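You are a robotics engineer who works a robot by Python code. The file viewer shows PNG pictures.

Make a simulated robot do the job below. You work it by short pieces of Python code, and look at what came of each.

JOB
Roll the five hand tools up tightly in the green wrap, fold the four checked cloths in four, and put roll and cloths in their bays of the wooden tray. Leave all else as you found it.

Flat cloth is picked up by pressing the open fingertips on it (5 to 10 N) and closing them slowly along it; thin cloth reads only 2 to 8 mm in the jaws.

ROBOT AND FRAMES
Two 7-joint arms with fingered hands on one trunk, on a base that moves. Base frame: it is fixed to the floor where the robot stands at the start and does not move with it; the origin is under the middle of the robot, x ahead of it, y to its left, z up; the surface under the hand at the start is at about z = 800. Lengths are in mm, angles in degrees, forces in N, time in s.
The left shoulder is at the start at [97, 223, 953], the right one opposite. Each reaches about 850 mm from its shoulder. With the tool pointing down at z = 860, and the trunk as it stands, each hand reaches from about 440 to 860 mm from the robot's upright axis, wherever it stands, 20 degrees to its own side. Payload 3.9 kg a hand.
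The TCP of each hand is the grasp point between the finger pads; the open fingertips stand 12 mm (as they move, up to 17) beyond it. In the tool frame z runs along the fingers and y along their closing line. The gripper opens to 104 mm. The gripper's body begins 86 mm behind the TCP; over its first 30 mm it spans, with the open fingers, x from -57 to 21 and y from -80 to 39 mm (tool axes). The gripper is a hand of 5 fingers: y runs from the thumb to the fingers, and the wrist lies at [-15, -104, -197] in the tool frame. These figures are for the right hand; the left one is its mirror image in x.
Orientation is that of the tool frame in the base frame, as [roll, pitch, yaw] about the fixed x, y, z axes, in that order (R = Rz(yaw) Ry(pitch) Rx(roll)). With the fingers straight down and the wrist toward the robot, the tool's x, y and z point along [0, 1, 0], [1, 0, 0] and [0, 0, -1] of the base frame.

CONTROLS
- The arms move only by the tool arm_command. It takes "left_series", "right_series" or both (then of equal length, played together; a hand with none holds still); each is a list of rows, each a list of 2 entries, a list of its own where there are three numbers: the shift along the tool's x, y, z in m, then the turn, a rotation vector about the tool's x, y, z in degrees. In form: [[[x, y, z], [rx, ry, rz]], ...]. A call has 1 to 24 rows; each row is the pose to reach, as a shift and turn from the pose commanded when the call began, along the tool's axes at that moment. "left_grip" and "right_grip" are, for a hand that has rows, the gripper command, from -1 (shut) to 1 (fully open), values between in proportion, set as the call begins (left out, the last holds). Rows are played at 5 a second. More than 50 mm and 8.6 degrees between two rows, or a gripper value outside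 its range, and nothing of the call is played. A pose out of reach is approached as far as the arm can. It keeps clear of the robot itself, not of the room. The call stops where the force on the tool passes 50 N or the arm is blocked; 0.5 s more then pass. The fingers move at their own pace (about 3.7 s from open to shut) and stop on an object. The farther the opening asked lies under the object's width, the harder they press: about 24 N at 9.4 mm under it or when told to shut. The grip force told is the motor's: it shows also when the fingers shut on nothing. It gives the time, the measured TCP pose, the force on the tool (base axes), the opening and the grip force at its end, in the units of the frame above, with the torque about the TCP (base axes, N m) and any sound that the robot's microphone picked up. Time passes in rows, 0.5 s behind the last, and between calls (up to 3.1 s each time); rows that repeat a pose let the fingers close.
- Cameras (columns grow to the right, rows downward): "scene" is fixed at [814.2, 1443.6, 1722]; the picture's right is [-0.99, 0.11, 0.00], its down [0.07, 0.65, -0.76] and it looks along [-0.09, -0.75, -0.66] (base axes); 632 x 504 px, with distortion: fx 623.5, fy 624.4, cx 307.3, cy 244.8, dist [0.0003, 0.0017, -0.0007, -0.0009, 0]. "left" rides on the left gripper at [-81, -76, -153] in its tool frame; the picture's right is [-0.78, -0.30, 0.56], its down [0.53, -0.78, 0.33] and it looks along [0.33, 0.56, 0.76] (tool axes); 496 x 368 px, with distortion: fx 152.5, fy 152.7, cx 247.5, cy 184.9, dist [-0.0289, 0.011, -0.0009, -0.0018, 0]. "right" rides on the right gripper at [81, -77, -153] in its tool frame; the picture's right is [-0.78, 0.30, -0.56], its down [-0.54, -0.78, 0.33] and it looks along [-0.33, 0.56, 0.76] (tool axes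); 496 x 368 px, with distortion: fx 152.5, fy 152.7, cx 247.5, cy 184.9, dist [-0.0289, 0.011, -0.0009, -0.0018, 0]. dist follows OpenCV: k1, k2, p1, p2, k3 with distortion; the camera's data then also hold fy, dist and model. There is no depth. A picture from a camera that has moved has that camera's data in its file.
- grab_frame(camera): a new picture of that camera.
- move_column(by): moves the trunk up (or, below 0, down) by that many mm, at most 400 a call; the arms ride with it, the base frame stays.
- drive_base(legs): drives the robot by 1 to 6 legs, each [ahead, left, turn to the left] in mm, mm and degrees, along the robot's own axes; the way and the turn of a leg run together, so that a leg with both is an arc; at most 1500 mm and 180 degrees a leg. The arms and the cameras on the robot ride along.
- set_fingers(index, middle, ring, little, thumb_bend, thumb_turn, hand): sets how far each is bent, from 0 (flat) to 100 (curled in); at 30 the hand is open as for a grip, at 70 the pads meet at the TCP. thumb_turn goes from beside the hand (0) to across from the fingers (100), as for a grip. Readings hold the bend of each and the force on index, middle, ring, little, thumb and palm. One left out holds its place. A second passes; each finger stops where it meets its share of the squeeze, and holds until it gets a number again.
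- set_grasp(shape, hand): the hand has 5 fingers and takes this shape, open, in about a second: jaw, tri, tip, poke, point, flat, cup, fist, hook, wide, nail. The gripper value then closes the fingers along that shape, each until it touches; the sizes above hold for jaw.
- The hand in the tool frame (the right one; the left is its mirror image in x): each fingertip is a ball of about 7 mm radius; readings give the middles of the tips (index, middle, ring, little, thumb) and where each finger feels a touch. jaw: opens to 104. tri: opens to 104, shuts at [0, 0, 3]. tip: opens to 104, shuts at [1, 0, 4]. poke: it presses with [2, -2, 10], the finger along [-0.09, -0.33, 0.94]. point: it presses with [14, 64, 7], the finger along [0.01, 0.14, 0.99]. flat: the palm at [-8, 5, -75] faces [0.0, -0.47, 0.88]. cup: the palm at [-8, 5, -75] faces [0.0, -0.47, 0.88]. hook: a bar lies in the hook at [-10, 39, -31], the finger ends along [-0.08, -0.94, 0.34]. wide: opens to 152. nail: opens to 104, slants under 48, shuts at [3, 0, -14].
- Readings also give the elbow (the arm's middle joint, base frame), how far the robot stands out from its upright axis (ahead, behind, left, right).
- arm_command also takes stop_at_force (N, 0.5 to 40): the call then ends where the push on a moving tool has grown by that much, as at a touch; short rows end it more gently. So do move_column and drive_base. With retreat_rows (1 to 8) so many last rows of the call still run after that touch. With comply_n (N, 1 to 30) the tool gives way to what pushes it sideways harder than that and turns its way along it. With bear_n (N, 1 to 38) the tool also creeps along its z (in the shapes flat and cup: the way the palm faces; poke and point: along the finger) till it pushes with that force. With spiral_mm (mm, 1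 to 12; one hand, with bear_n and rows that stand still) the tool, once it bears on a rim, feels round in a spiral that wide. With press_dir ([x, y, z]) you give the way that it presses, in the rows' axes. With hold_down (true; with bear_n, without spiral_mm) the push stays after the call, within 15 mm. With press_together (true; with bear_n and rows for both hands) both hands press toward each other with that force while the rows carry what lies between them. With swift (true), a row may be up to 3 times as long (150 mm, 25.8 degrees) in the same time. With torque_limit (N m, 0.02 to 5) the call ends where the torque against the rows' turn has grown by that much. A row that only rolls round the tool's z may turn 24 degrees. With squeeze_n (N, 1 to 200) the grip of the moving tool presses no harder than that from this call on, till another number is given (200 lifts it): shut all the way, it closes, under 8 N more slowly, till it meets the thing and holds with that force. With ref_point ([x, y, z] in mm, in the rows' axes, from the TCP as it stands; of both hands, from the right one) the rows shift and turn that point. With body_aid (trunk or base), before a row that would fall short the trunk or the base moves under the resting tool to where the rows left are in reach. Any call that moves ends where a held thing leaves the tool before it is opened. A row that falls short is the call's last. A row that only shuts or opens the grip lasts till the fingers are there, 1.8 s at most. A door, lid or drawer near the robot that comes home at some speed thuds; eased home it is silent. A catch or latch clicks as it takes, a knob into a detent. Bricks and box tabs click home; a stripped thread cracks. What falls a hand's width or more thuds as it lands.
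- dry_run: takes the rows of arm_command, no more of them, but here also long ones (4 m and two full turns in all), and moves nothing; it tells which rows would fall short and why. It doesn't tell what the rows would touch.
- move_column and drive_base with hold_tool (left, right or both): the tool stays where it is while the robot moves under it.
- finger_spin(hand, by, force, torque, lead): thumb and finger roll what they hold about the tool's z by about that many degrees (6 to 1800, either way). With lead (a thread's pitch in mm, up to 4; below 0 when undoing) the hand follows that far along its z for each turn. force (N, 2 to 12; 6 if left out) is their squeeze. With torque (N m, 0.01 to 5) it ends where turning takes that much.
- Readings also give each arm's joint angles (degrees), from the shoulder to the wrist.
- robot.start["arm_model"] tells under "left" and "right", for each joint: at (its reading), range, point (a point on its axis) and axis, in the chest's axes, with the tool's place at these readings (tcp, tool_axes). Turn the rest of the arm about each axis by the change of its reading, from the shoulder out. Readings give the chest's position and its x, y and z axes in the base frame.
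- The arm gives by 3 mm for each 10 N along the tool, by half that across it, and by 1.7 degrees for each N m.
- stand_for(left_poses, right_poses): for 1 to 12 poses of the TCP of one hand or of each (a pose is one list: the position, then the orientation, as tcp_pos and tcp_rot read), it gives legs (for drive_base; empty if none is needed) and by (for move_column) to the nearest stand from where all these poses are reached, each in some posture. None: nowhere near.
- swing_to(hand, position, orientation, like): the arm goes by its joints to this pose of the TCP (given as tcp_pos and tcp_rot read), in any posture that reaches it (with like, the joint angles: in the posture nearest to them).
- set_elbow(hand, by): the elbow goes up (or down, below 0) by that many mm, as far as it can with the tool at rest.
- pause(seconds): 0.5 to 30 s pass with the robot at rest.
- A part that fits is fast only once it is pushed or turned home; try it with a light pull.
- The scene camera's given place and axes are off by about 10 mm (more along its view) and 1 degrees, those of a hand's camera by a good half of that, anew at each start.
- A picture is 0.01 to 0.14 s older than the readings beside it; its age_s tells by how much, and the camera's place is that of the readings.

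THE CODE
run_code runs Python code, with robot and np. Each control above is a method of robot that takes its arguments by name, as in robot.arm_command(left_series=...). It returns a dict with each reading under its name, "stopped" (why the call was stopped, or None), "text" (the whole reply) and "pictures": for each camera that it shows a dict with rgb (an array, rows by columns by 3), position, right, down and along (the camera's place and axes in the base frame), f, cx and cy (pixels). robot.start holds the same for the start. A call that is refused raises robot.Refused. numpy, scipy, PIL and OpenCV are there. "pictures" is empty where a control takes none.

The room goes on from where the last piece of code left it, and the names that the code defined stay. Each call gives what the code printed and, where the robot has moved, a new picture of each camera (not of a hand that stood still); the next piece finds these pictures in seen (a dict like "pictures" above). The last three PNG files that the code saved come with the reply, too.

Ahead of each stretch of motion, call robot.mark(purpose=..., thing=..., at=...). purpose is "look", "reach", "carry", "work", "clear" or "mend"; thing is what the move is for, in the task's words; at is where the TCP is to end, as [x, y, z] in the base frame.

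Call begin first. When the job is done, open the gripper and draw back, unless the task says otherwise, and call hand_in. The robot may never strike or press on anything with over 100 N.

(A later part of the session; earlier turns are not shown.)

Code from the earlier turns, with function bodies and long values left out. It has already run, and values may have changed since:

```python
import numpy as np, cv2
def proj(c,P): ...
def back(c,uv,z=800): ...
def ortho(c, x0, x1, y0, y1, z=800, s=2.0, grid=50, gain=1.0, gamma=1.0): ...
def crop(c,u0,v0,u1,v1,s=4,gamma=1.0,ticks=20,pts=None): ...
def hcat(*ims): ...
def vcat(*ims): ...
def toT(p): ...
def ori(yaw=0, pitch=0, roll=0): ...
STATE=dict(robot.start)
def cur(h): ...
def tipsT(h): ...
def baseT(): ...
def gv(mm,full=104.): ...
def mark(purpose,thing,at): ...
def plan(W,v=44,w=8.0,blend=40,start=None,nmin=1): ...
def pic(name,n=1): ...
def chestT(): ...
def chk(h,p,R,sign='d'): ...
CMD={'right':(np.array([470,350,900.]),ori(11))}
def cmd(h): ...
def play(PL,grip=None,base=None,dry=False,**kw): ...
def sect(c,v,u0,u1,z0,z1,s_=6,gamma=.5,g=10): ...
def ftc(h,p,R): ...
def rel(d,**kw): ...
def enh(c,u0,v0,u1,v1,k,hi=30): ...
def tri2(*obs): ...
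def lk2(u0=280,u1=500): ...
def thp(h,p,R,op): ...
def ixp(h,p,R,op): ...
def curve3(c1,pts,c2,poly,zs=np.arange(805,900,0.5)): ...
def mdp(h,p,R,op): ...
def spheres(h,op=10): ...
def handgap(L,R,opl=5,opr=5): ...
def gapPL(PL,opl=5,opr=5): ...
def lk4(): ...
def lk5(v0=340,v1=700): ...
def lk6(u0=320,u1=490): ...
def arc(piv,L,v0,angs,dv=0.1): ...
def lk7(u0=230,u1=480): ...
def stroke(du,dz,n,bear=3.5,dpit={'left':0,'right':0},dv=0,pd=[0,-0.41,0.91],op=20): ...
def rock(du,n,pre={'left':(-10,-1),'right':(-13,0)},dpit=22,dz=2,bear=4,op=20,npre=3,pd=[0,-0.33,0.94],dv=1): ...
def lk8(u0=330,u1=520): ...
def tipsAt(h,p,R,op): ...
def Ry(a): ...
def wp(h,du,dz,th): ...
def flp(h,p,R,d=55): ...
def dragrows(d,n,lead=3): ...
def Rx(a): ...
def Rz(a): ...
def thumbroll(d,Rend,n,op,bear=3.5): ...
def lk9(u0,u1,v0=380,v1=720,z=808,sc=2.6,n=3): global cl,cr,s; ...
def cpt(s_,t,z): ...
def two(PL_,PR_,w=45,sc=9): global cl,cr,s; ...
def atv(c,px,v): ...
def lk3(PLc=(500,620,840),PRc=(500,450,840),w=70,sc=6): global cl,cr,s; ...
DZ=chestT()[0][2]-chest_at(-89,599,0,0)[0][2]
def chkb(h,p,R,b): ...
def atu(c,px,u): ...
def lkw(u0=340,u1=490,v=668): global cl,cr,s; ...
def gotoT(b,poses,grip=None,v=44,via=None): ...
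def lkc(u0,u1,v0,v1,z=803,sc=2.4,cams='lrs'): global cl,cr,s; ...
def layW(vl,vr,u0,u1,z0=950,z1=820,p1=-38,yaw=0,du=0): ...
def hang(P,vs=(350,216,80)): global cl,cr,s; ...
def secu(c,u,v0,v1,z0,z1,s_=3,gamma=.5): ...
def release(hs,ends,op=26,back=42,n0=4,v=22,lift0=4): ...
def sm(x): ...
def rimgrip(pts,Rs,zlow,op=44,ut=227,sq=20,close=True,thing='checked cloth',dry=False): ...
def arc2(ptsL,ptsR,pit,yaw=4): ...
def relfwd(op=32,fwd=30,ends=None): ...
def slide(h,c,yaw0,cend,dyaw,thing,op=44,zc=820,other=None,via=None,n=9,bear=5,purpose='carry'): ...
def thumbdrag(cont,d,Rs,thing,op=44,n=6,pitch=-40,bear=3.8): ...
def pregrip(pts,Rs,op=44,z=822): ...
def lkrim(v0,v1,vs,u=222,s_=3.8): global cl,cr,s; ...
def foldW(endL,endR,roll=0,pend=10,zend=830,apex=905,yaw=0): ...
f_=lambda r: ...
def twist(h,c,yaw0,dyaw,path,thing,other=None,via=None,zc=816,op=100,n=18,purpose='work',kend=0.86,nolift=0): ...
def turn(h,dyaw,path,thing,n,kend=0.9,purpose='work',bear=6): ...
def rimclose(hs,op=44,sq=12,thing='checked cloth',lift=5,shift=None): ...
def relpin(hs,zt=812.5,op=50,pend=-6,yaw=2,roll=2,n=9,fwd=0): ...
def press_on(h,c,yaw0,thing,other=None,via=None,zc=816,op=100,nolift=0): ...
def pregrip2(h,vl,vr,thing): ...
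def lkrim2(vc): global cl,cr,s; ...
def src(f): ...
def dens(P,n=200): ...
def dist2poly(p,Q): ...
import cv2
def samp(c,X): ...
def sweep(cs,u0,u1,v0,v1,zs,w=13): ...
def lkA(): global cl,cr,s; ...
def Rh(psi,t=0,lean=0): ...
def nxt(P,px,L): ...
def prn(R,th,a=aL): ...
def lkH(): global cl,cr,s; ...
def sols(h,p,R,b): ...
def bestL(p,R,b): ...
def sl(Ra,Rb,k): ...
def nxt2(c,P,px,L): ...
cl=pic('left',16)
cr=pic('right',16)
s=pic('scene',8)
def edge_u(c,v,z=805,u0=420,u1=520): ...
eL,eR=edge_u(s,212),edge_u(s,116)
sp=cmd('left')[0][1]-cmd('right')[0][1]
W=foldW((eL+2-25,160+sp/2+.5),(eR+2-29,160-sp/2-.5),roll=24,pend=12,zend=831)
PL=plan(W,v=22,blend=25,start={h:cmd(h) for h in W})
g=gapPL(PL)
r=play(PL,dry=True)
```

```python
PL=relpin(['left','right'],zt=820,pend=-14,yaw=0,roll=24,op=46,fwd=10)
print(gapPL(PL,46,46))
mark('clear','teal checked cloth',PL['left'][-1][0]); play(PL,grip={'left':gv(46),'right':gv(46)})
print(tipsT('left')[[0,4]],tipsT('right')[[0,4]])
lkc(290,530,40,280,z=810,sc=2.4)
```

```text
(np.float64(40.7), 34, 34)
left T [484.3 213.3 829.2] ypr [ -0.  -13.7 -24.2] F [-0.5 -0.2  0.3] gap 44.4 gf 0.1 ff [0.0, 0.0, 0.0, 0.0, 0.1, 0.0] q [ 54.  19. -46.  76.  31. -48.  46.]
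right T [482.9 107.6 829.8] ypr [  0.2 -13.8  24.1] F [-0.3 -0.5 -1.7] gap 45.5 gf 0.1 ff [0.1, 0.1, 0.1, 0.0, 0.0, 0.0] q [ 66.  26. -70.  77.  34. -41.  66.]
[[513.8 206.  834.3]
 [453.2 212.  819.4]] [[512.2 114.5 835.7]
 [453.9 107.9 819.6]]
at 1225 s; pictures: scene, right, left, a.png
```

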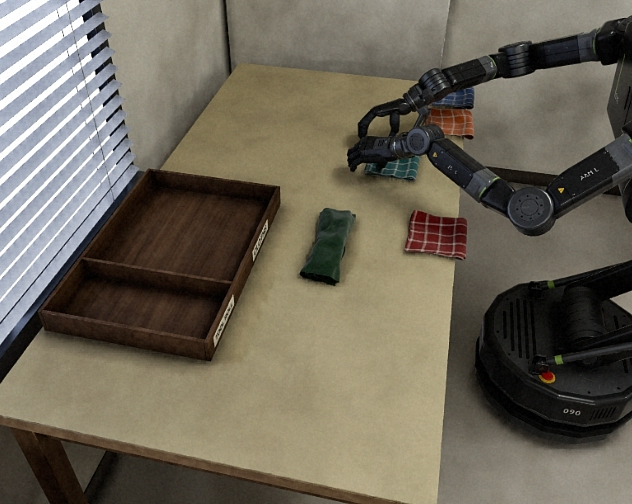

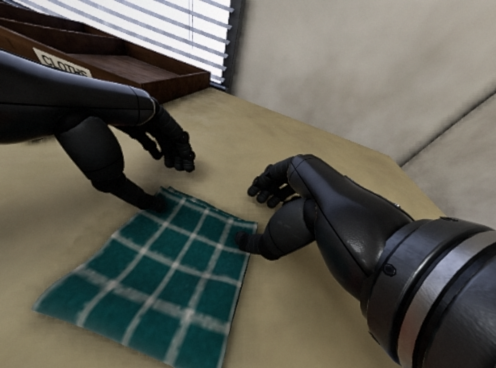

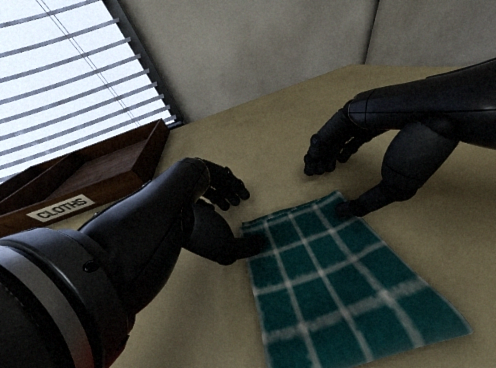

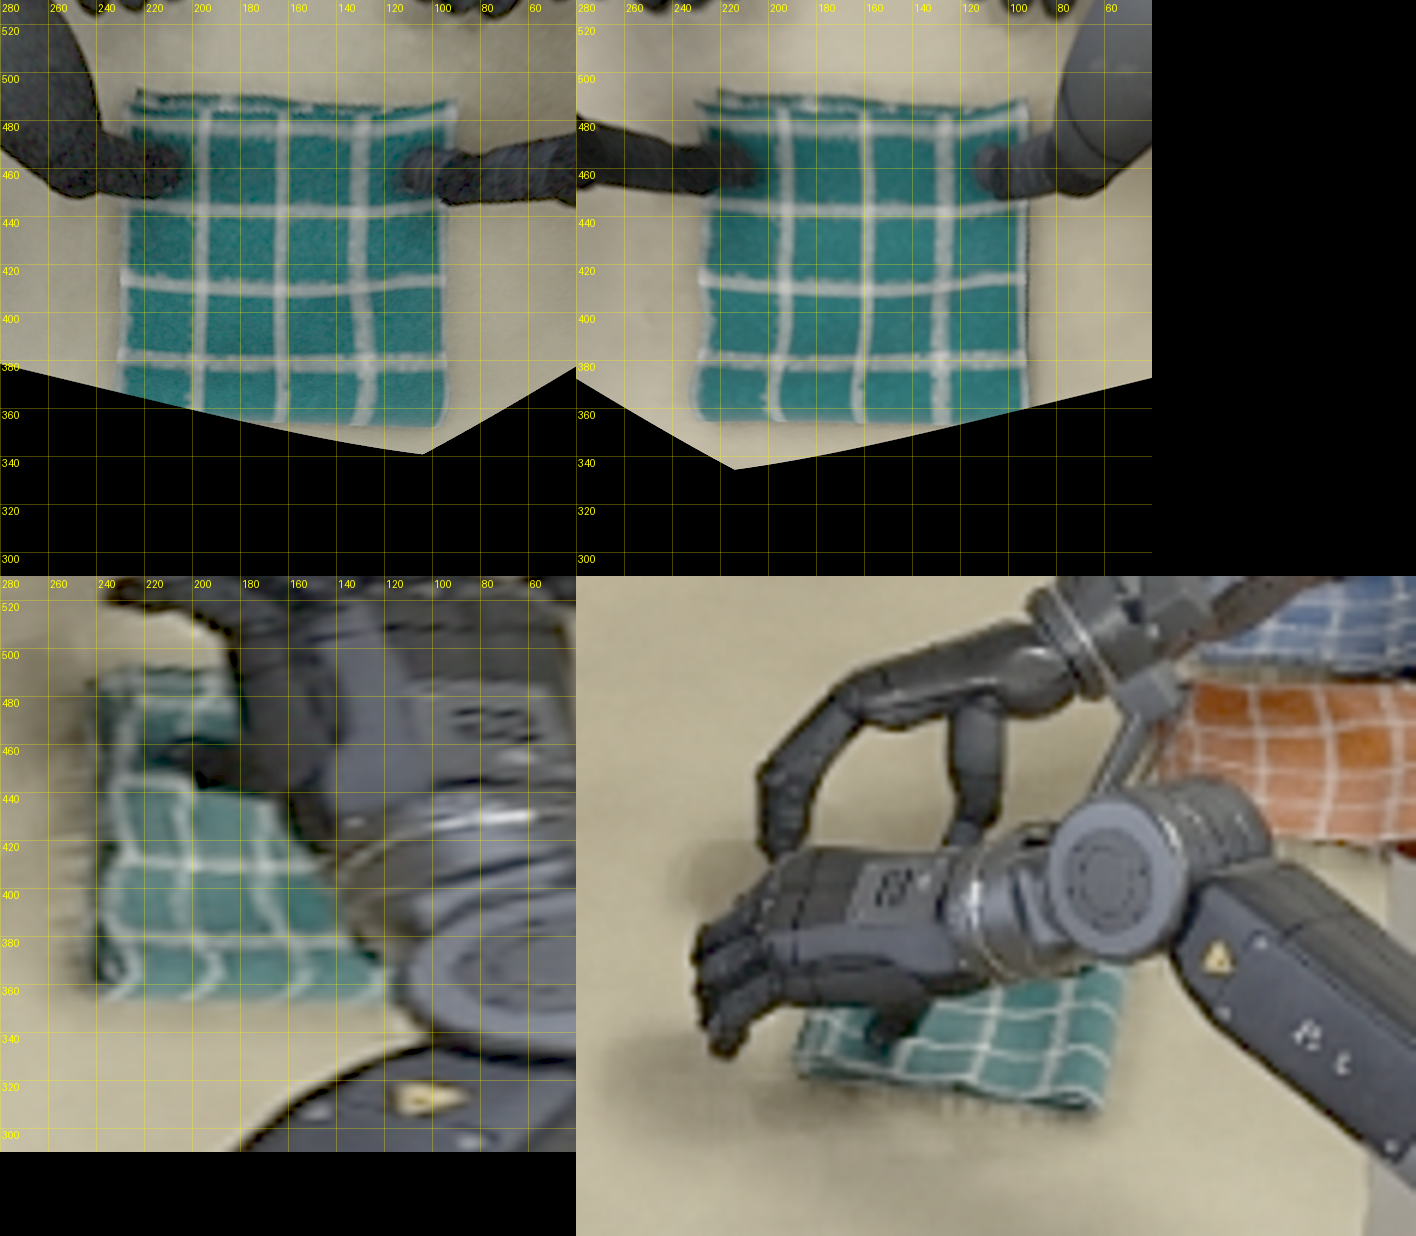

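```python
print(chestT()[0], baseT(), DZ, {k:STATE[k] for k in STATE if 'out' in k or 'stand' in k or 'foot' in k}); print(list(STATE.keys()))
def onv(c,px,v):
    o=np.array(c['position'],float); q=np.asarray(back(c,px,700.)).ravel(); return (o+(q-o)*(v-o[1])/(q[1]-o[1])).round()
s=pic('scene',10)
for nm,px,v in (('chest front top',(543,48),290),('chest front bottom',(538,160),290),('chest far front top',(542,20),70),('waist',(570,205),260),('waist front',(543,192),220),('link',(477,345),300),('base front',(448,340),177)): print(nm,onv(s,px,v))
hcat(ortho(s,640,1060,380,960,z=855,s=1.5,gamma=.4,grid=20),ortho(s,640,1060,380,960,z=810,s=1.5,gamma=.4,grid=20)).save('a.png')
```

```text
[-191.3  153.2 1123.4] [-191.1  152.2   -0.1] 4.2000000000000455 {'stands out': [730.0, 400.0, 400.0, 430.0], "right joints allow a turn about the tool's z of": [100.0, -20.0], "left joints allow a turn about the tool's z of": [30.0, -100.0]}
['stopped', 'text', 'time_s', 'left_tcp_pos', 'left_tcp_rot', 'left_wrist_force', 'left_torque', 'left_finger_gap', 'left_grip_force', 'left_shape', 'left_bend', 'left_finger forces', 'left_fingertips', 'left_joint angles', 'left_elbow', 'right_tcp_pos', 'right_tcp_rot', 'right_wrist_force', 'right_torque', 'right_finger_gap', 'right_grip_force', 'right_shape', 'right_bend', 'right_finger forces', 'right_fingertips', 'right_joint angles', 'right_elbow', 'trunk travel left (down, up)', 'robot x, y, heading', 'stands out', 'chest position', 'chest axes', 'pictures', 'arm_model', "right joints allow a turn about the tool's z of", 'left_mean force', 'right_mean force', 'right_touch', "left joints allow a turn about the tool's z of", 'left_touch', 'stopped in row 6 (left hand)', 'stopped in row 7 (left hand)', 'stopped in row 5 (right hand)', 'stopped in row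 8 (right hand)', 'stopped in row 3 (right hand)', 'stopped in row 6 (right hand)', 'stopped in row 2 (right hand)', 'stopped in row 5 (left hand)', 'left_still pressing with', 'stopped in row 7 (right hand)', 'stopped in row 11 (left hand)', 'stopped in row 4 (left hand)', 'stopped in row 4 (right hand)']
chest front top [ 127.  290. 1210.]
chest front bottom [ 75. 290. 942.]
chest far front top [ 112.   70. 1190.]
waist [-35. 260. 808.]
waist front [ 28. 220. 809.]
link [102. 300. 287.]
base front [176. 177. 153.]
at 1225 s; pictures: a.png
```

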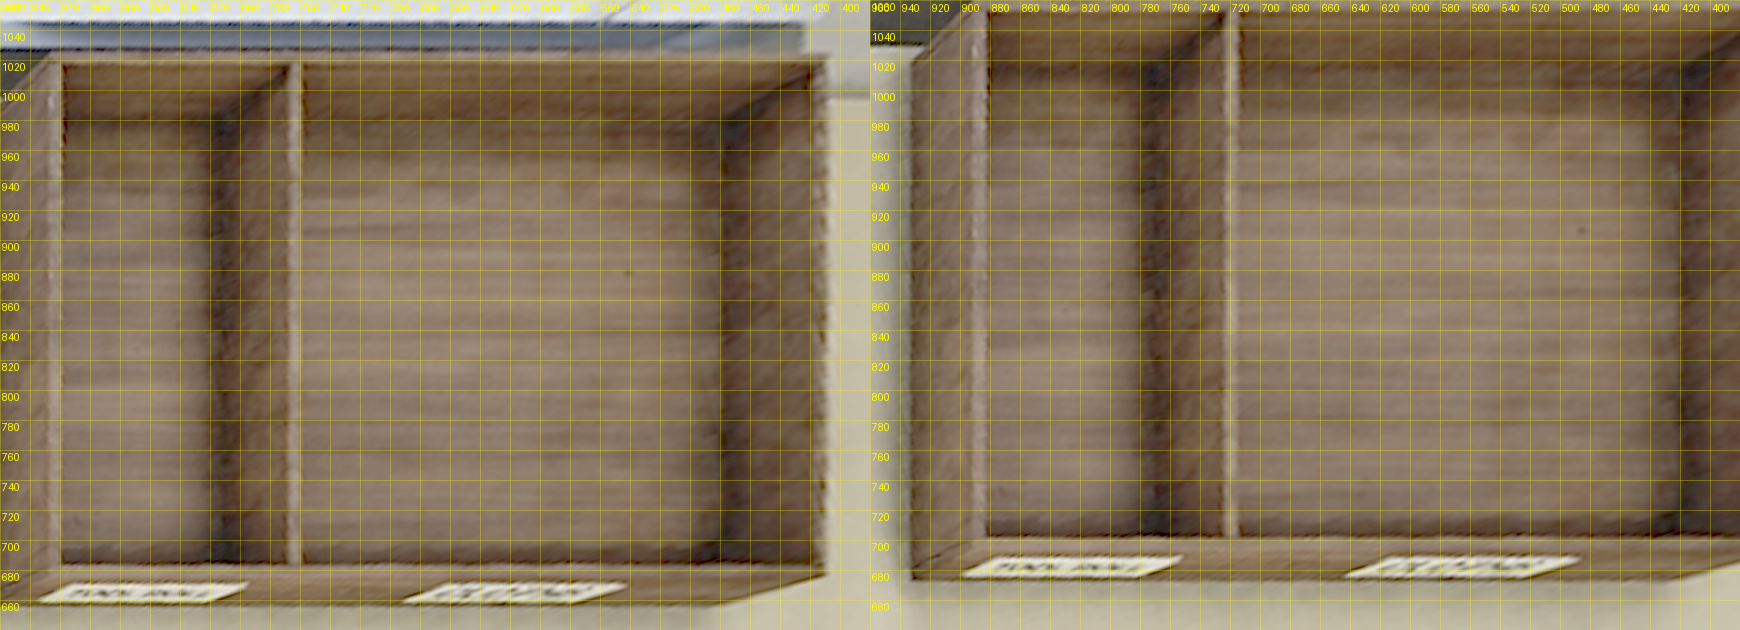

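```python
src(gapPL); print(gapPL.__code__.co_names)
for b in ((100,591,0),(135,591,0)):
    print(b)
    for P,pt in (((965,515,965),-45),((965,515,965),-55),((940,515,900),-42),((888,515,836),-25),((888,515,836),-32)):
        print(P,pt,chkb('right',P,ori(0,pt,14),b))
```

```text
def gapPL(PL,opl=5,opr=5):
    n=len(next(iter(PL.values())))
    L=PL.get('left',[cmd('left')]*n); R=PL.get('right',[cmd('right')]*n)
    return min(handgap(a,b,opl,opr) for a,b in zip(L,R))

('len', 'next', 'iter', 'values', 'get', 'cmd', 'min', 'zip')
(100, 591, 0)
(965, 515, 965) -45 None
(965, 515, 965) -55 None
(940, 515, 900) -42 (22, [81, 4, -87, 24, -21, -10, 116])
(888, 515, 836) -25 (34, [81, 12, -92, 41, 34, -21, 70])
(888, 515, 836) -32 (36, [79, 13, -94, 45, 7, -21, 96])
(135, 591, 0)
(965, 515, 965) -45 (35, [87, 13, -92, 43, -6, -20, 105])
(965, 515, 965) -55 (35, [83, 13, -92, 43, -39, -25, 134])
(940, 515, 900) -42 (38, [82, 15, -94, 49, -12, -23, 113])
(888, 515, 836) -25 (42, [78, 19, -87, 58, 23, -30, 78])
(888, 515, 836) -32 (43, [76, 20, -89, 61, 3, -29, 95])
at 1225 s; pictures: none, as the robot has not moved
```

```python
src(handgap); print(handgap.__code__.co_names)
pl,Rl=cmd('left'); pr,Rr=cmd('right')
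other={'left':[(pl+[0,22,42],Rl),(np.array([450,370,900.]),ori(-2,-28,-16)),(np.array([400,430,905.]),ori(0,-42,-14))]}; via=[(pr+[-4,-4,42],Rr),(np.array([455,125,880.]),ori(0,-7,14))]
W={'right':via+[(np.array([436,166,865.]),ori(0,-.8,0)),(np.array([436,166,832.]),ori(0,-.8,0))]}; W.update(other)
PL=plan(W,v=36,blend=25,start={k:cmd(k) for k in W}); g=gapPL(PL,46,46); print(g)
if g[0]>15:
    ok=slide('right',(436,166),0,(296,170),0,'folded teal checked cloth',op=46,other=other,via=via,n=7)
    lkc(190,430,50,290,z=810,sc=2.4,cams='rs')
```

```text
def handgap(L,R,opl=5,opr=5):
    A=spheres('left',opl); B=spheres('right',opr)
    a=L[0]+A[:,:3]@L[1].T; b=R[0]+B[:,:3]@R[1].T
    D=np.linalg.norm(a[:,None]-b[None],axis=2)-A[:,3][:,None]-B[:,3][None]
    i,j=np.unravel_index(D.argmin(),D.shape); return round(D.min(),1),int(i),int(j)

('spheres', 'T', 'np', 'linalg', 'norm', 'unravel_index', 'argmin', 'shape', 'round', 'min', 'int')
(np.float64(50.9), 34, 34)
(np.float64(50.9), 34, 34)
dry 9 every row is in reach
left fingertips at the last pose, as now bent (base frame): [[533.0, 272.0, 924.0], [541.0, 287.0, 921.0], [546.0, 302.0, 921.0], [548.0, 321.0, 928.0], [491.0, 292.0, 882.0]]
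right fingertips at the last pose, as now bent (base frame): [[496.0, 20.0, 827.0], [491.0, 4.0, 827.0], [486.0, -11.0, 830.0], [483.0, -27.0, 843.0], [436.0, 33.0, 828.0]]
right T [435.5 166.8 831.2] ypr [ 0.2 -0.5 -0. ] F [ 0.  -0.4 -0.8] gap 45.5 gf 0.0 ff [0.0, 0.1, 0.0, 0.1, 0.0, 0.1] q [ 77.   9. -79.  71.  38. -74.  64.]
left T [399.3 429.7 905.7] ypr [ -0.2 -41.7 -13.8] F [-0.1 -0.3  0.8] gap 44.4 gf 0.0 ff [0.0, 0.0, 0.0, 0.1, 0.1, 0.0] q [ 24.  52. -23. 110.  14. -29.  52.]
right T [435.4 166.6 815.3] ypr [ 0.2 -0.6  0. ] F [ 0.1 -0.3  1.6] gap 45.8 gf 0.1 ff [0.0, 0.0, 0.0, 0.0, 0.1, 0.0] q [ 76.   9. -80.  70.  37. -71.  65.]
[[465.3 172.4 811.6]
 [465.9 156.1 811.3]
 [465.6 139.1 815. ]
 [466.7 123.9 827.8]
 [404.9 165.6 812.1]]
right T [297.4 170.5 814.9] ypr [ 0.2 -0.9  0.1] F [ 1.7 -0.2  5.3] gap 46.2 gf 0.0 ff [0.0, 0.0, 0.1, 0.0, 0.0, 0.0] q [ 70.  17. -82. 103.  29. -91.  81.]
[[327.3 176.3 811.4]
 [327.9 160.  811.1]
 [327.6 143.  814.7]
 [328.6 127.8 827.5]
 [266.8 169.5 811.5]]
at 1232 s; pictures: scene, right, left, a.png
```

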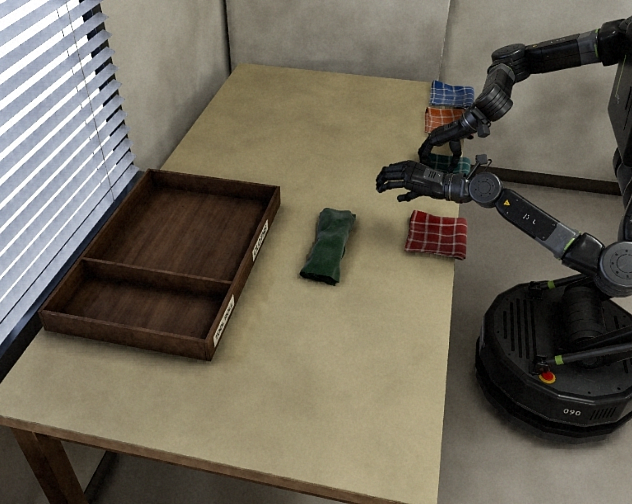

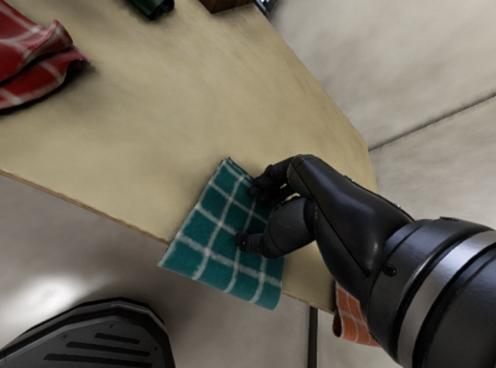

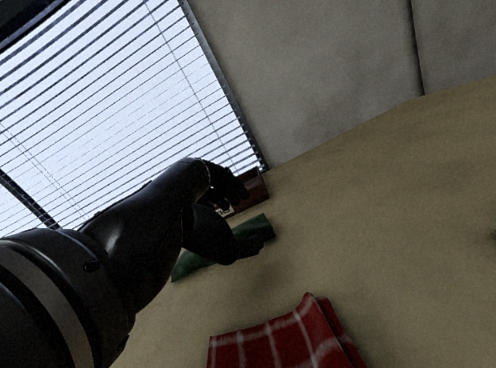

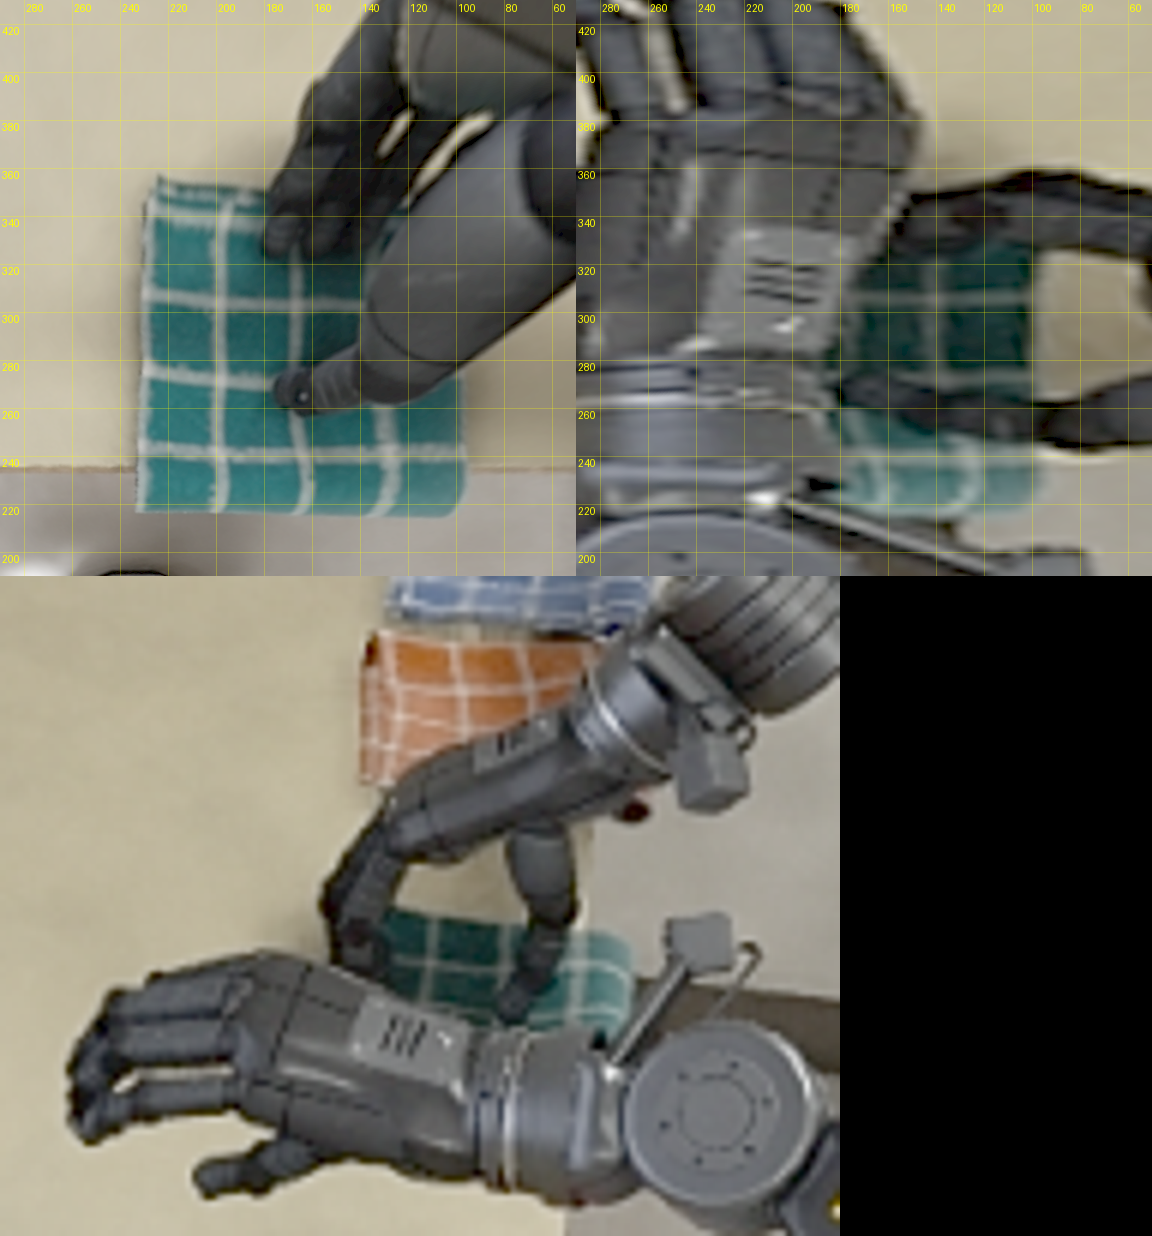

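```python
RpL=ori(0,-52,-14); RpR=ori(0,-52,14)
print(f_(chk('left',*thp('left',(199,452,780),RpL,44))),f_(chk('right',*thp('right',(199,168,780),RpR,44))))
CMD.clear(); pr,Rr=cur('right'); pl,Rl=cur('left')
W={'right':[(pr+[0,0,32],Rr),(pr+[-45,-4,58],ori(0,-28,8)),thp('right',(196,168,826),RpR,44)],
   'left':[(np.array([300,448,895.]),ori(0,-48,-14)),thp('left',(196,452,826),RpL,44)]}
PL=plan(W,v=32,blend=22,start={k:cmd(k) for k in W}); g=gapPL(PL,46,46); print(g,len(PL['left'])); r=play(PL,dry=True)
def lkP(vl,vr):
    global s,cl,cr
    s=pic('scene',6); cl=pic('left',8); cr=pic('right',8)
    vcat(hcat(secu(cl,222,vl-95,vl+95,760,850,s_=3.6,gamma=.42),secu(cr,222,vr-95,vr+95,760,850,s_=3.6)),hcat(ortho(s,190,380,vl-95,vl+95,z=812,s=3.6,gamma=.5,grid=20),ortho(s,190,380,vr-95,vr+95,z=812,s=3.6,gamma=.5,grid=20))).save('a.png')
if 'every row is in reach' in r['text'] and g[0]>15:
    mark('reach','folded red and teal checked cloths',PL['right'][-1][0]); play(PL); lkP(455,165)
```

```text
(24, [-25, 16, 17, 120, 102, -18, -71]) (27, [36, 26, -92, 116, -60, -80, 100])
(np.float64(94.1), 34, 34) 10
dry 10 every row is in reach
left fingertips at the last pose, as now bent (base frame): [[359.0, 352.0, 872.0], [367.0, 367.0, 870.0], [372.0, 382.0, 870.0], [373.0, 401.0, 876.0], [325.0, 369.0, 823.0]]
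right fingertips at the last pose, as now bent (base frame): [[274.0, 93.0, 871.0], [272.0, 77.0, 868.0], [267.0, 61.0, 868.0], [256.0, 45.0, 875.0], [236.0, 99.0, 823.0]]
right T [211.3 167.1 848.6] ypr [ -0.  -51.7  14. ] F [-1.7 -0.  -2.2] gap 45.8 gf 0.1 ff [0.0, 0.0, 0.1, 0.0, 0.0, 0.0] q [  59.   23. -112.  124.  -46. -100.  106.]
left T [212.7 452.  850. ] ypr [  0.3 -52.2 -13.9] F [-0.1 -0.3  0.9] gap 44.4 gf 0.1 ff [0.1, 0.0, 0.1, 0.0, 0.1, 0.0] q [-31.  34.  12. 128.  -8.  -2.  51.]
at 1235 s; pictures: scene, right, left, a.png
```

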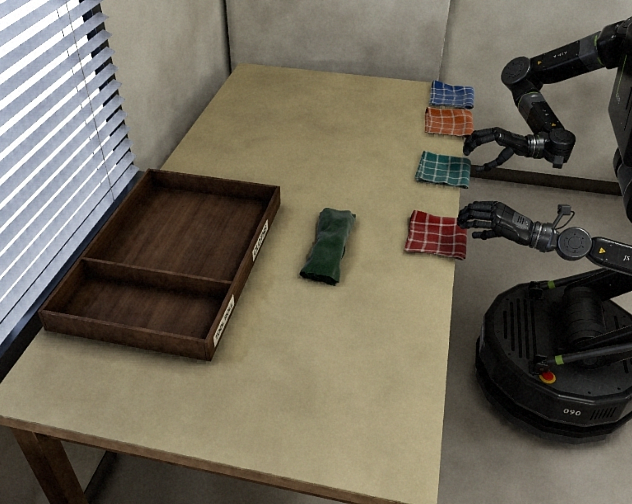

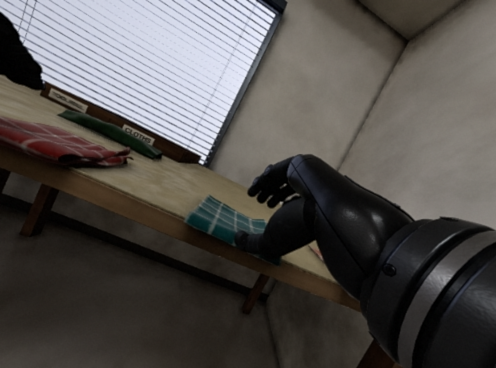

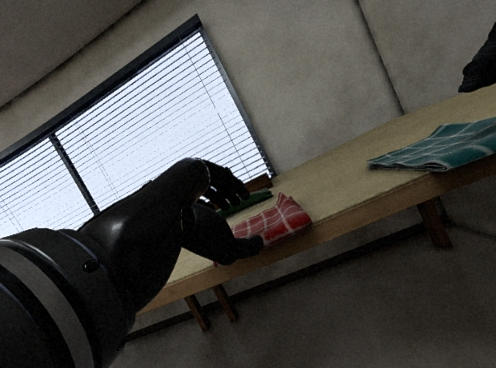

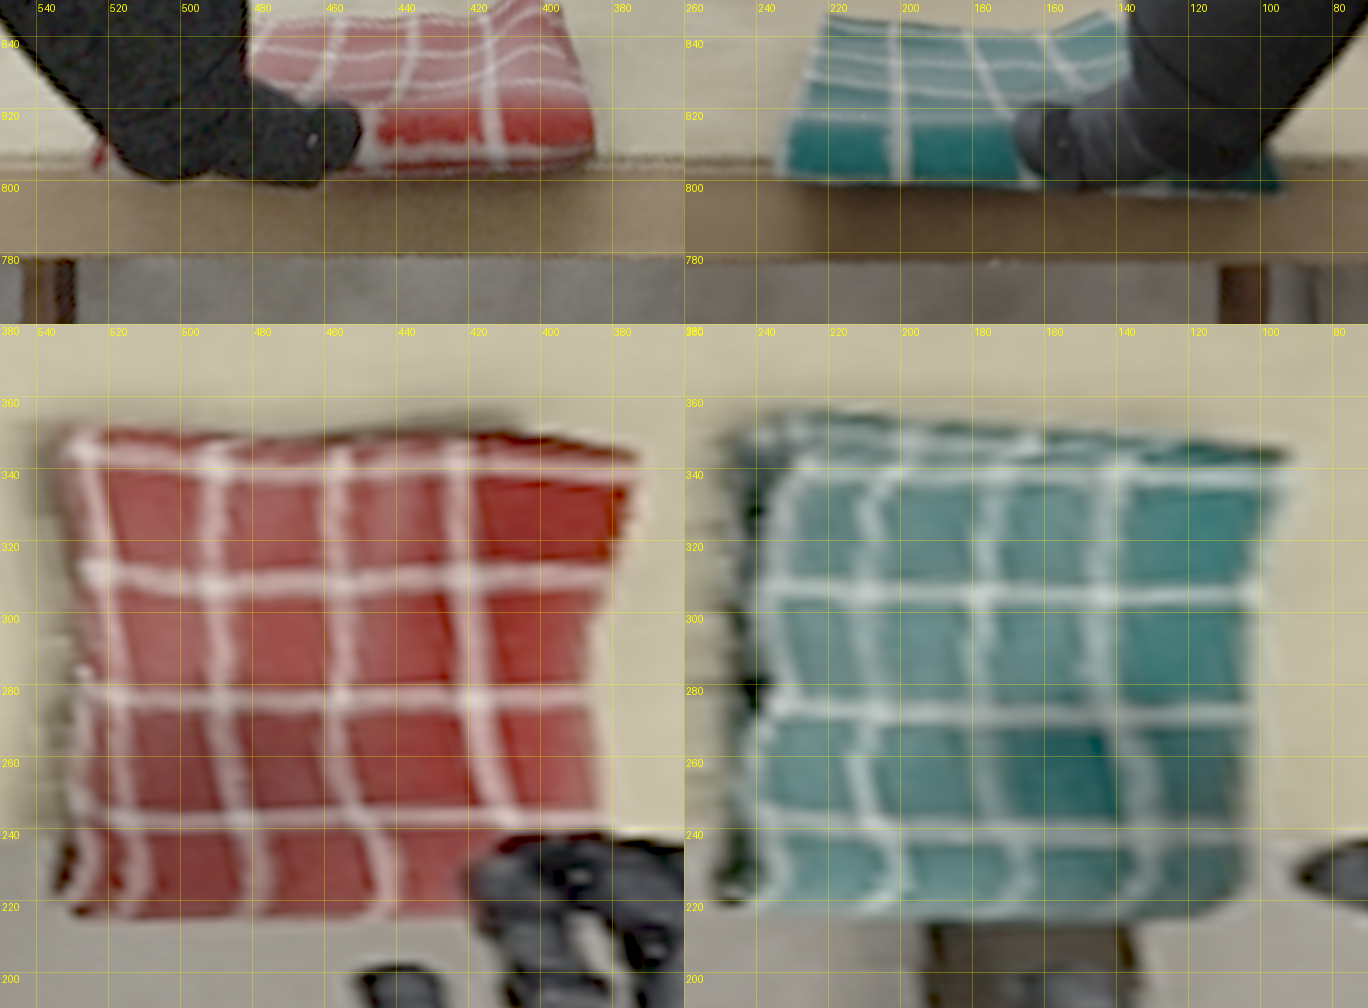

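```python
CMD.clear()
ok=rimgrip({'left':452,'right':168},{'left':RpL,'right':RpR},{'left':786,'right':783},close=False,ut=228,thing='folded red and teal checked cloths')
if ok:
    rimclose(['left','right'],thing='folded red and teal checked cloths',lift=5,sq=14,shift={'left':(1,0,0),'right':(1,0,0)})
    two((225,452,812),(225,168,812),w=50,sc=7)
```

```text
(np.float64(156.3), 34, 34)
dry 7 every row is in reach
left fingertips at the last pose, as now bent (base frame): [[388.0, 343.0, 851.0], [396.0, 358.0, 848.0], [402.0, 374.0, 848.0], [403.0, 393.0, 854.0], [355.0, 360.0, 802.0]]
right fingertips at the last pose, as now bent (base frame): [[304.0, 84.0, 851.0], [302.0, 67.0, 848.0], [298.0, 51.0, 848.0], [286.0, 35.0, 854.0], [267.0, 90.0, 802.0]]
left T [243.4 453.5 828.4] ypr [  0.  -52.2 -14.1] F [-0.2 -0.4  0.7] gap 44.8 gf 0.0 ff [0.0, 0.1, 0.1, 0.1, 0.1, 0.0] q [-24.  35.   7. 121.  -8.  -0.  50.]
right T [243.3 166.8 828.1] ypr [ -0.2 -52.2  13.9] F [-1.5 -0.1 -2.5] gap 44.1 gf 0.0 ff [0.0, 0.0, 0.1, 0.1, 0.0, 0.1] q [  60.   23. -111.  117.  -45.  -94.  111.]
[[262.7 446.6 850.5]
 [227.8 452.9 802.7]]
[[262.3 173.2 849.5]
 [227.2 167.5 802.6]]
left T [231.2 452.4 817.1] ypr [ -0.  -52.3 -14.1] F [-0.1 -0.4  1.9] gap 0.0 gf 12.1 ff [0.0, 0.1, 0.0, 0.0, 0.0, 0.0] q [-26.  33.   8. 120.  -9.   2.  49.]
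right T [230.8 166.6 817.1] ypr [ -0.2 -52.2  14.1] F [-1.3  0.1 -1.3] gap 0.0 gf 14.3 ff [0.0, 0.1, 0.0, 0.0, 0.0, 0.1] q [  58.   23. -112.  117.  -47.  -95.  111.]
[[234.  445.4 818.2]
 [238.9 461.5 814.8]
 [238.4 478.2 815.2]
 [225.7 451.  803.3]]
[[235.6 175.3 818.2]
 [238.9 156.6 813.9]
 [237.1 140.5 812.6]
 [228.8 167.2 807.5]]
at 1240 s; pictures: scene, right, left, b.png
```

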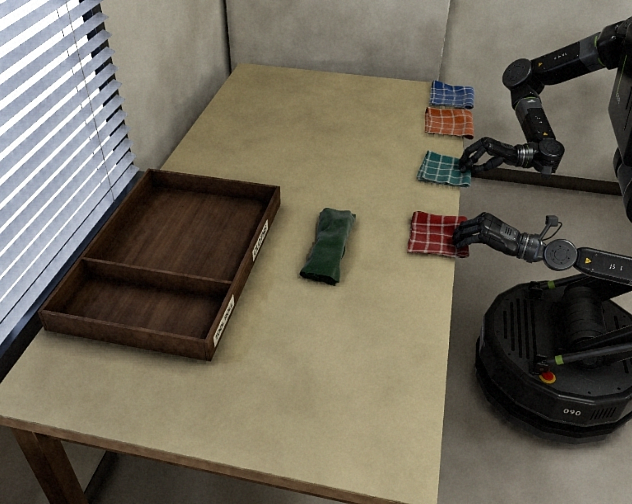

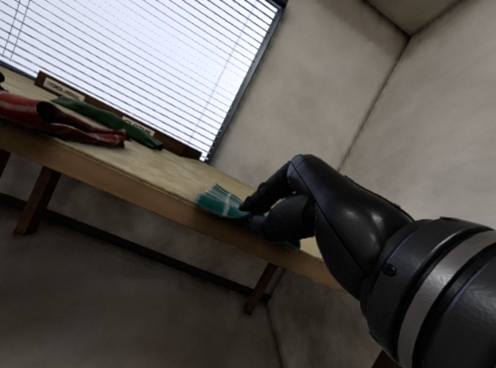

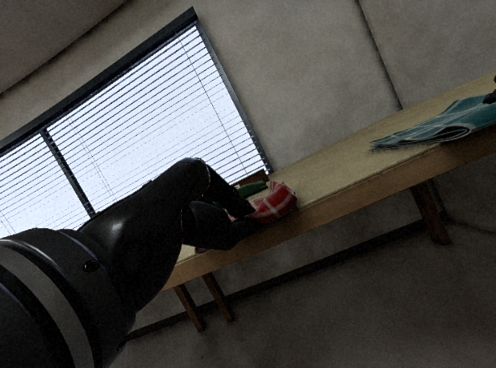

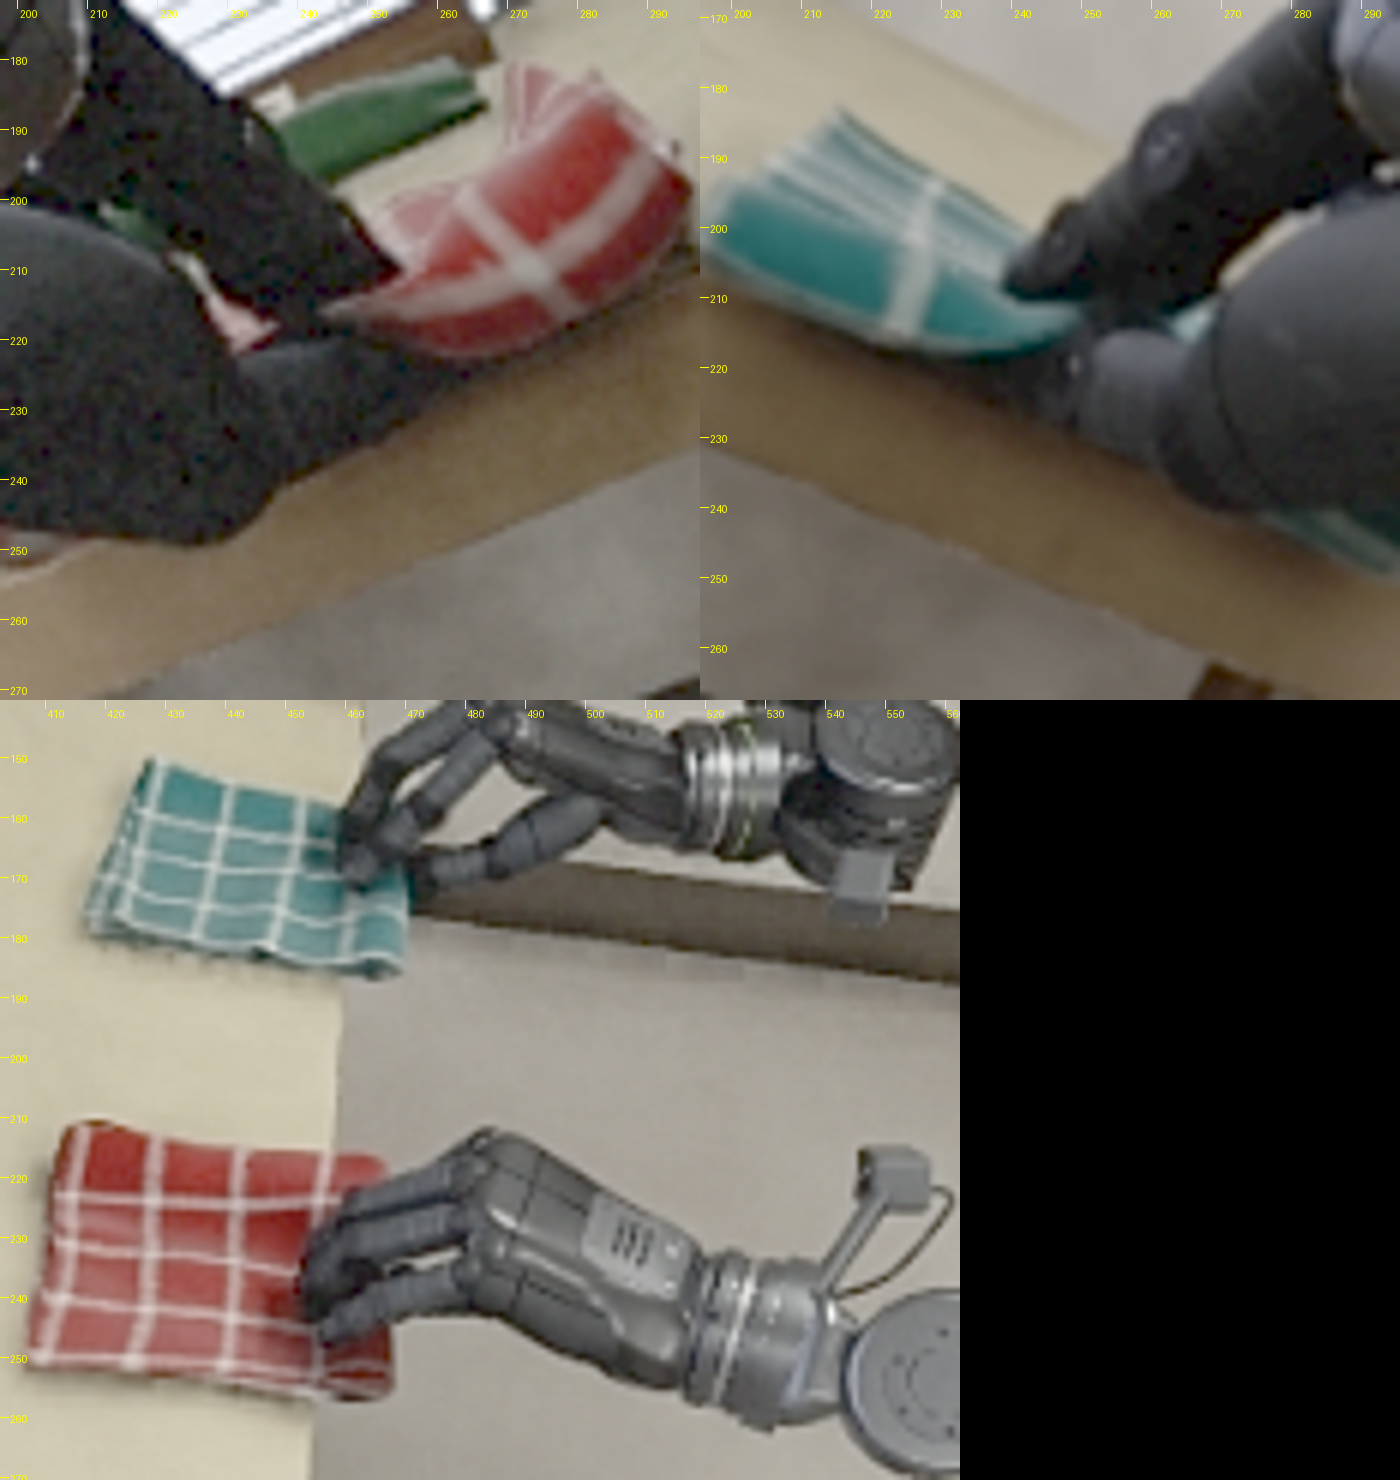

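```python
bv=baseT()[1]
W={'left':[(np.array([246,452,868.]),ori(0,-50,-14)),(np.array([300,445,945.]),ori(0,-47,-14)),(np.array([375,370,1000.]),ori(0,-45,-14)),(np.array([450,bv+100,1010.]),ori(0,-45,-14))],
   'right':[(np.array([246,166,868.]),ori(0,-50,14)),(np.array([300,162,945.]),ori(0,-47,14)),(np.array([375,115,1000.]),ori(0,-45,14)),(np.array([450,bv-100,1010.]),ori(0,-45,14))]}
PL=plan(W,v=26,blend=35,start={k:cmd(k) for k in W}); g=gapPL(PL,5,5); print(g,len(PL['left'])); r=play(PL,dry=True)
if 'every row is in reach' in r['text'] and g[0]>15:
    mark('carry','folded red and teal checked cloths',PL['right'][-1][0]); play(PL); print(toT(STATE['left_elbow']),toT(STATE['right_elbow']))
    s=pic('scene',3); cl=pic('left',3); cr=pic('right',3)
    vcat(hcat(crop(cl,200,150,496,368,s=2.4,gamma=.42,ticks=0),crop(cr,0,130,300,368,s=2.4,gamma=.45,ticks=0)),sect(s,bv+100,400,560,850,1040,s_=3)).save('a.png')
```

```text
(np.float64(72.2), 34, 34) 17
dry 17 every row is in reach
left fingertips at the last pose, as now bent (base frame): [[506.0, 94.0, 1011.0], [514.0, 107.0, 1008.0], [517.0, 125.0, 1007.0], [519.0, 144.0, 1013.0], [499.0, 102.0, 1000.0]]
right fingertips at the last pose, as now bent (base frame): [[449.0, -82.0, 1010.0], [448.0, -101.0, 1007.0], [440.0, -116.0, 1005.0], [430.0, -131.0, 1012.0], [439.0, -89.0, 1000.0]]
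left T [ 449.2  253.3 1011.3] ypr [  0.2 -45.3 -14.2] F [-0.2 -0.3  0.7] gap 0.0 gf 13.8 ff [0.0, 0.0, 0.0, 0.0, 0.0, 0.0] q [ 48.  25. -36. 108.   2. -55.  50.]
right T [ 449.4   51.6 1009.7] ypr [ -0.  -45.2  14. ] F [-1.6 -0.1 -2.5] gap 0.0 gf 13.8 ff [0.1, 0.0, 0.0, 0.0, 0.0, 0.1] q [ 85.  43. -87. 108.  -1. -54.  97.]
[ 63.6 503.3 911. ] [  97.5 -277.4 1079. ]
at 1245 s; pictures: scene, right, left, a.png
```

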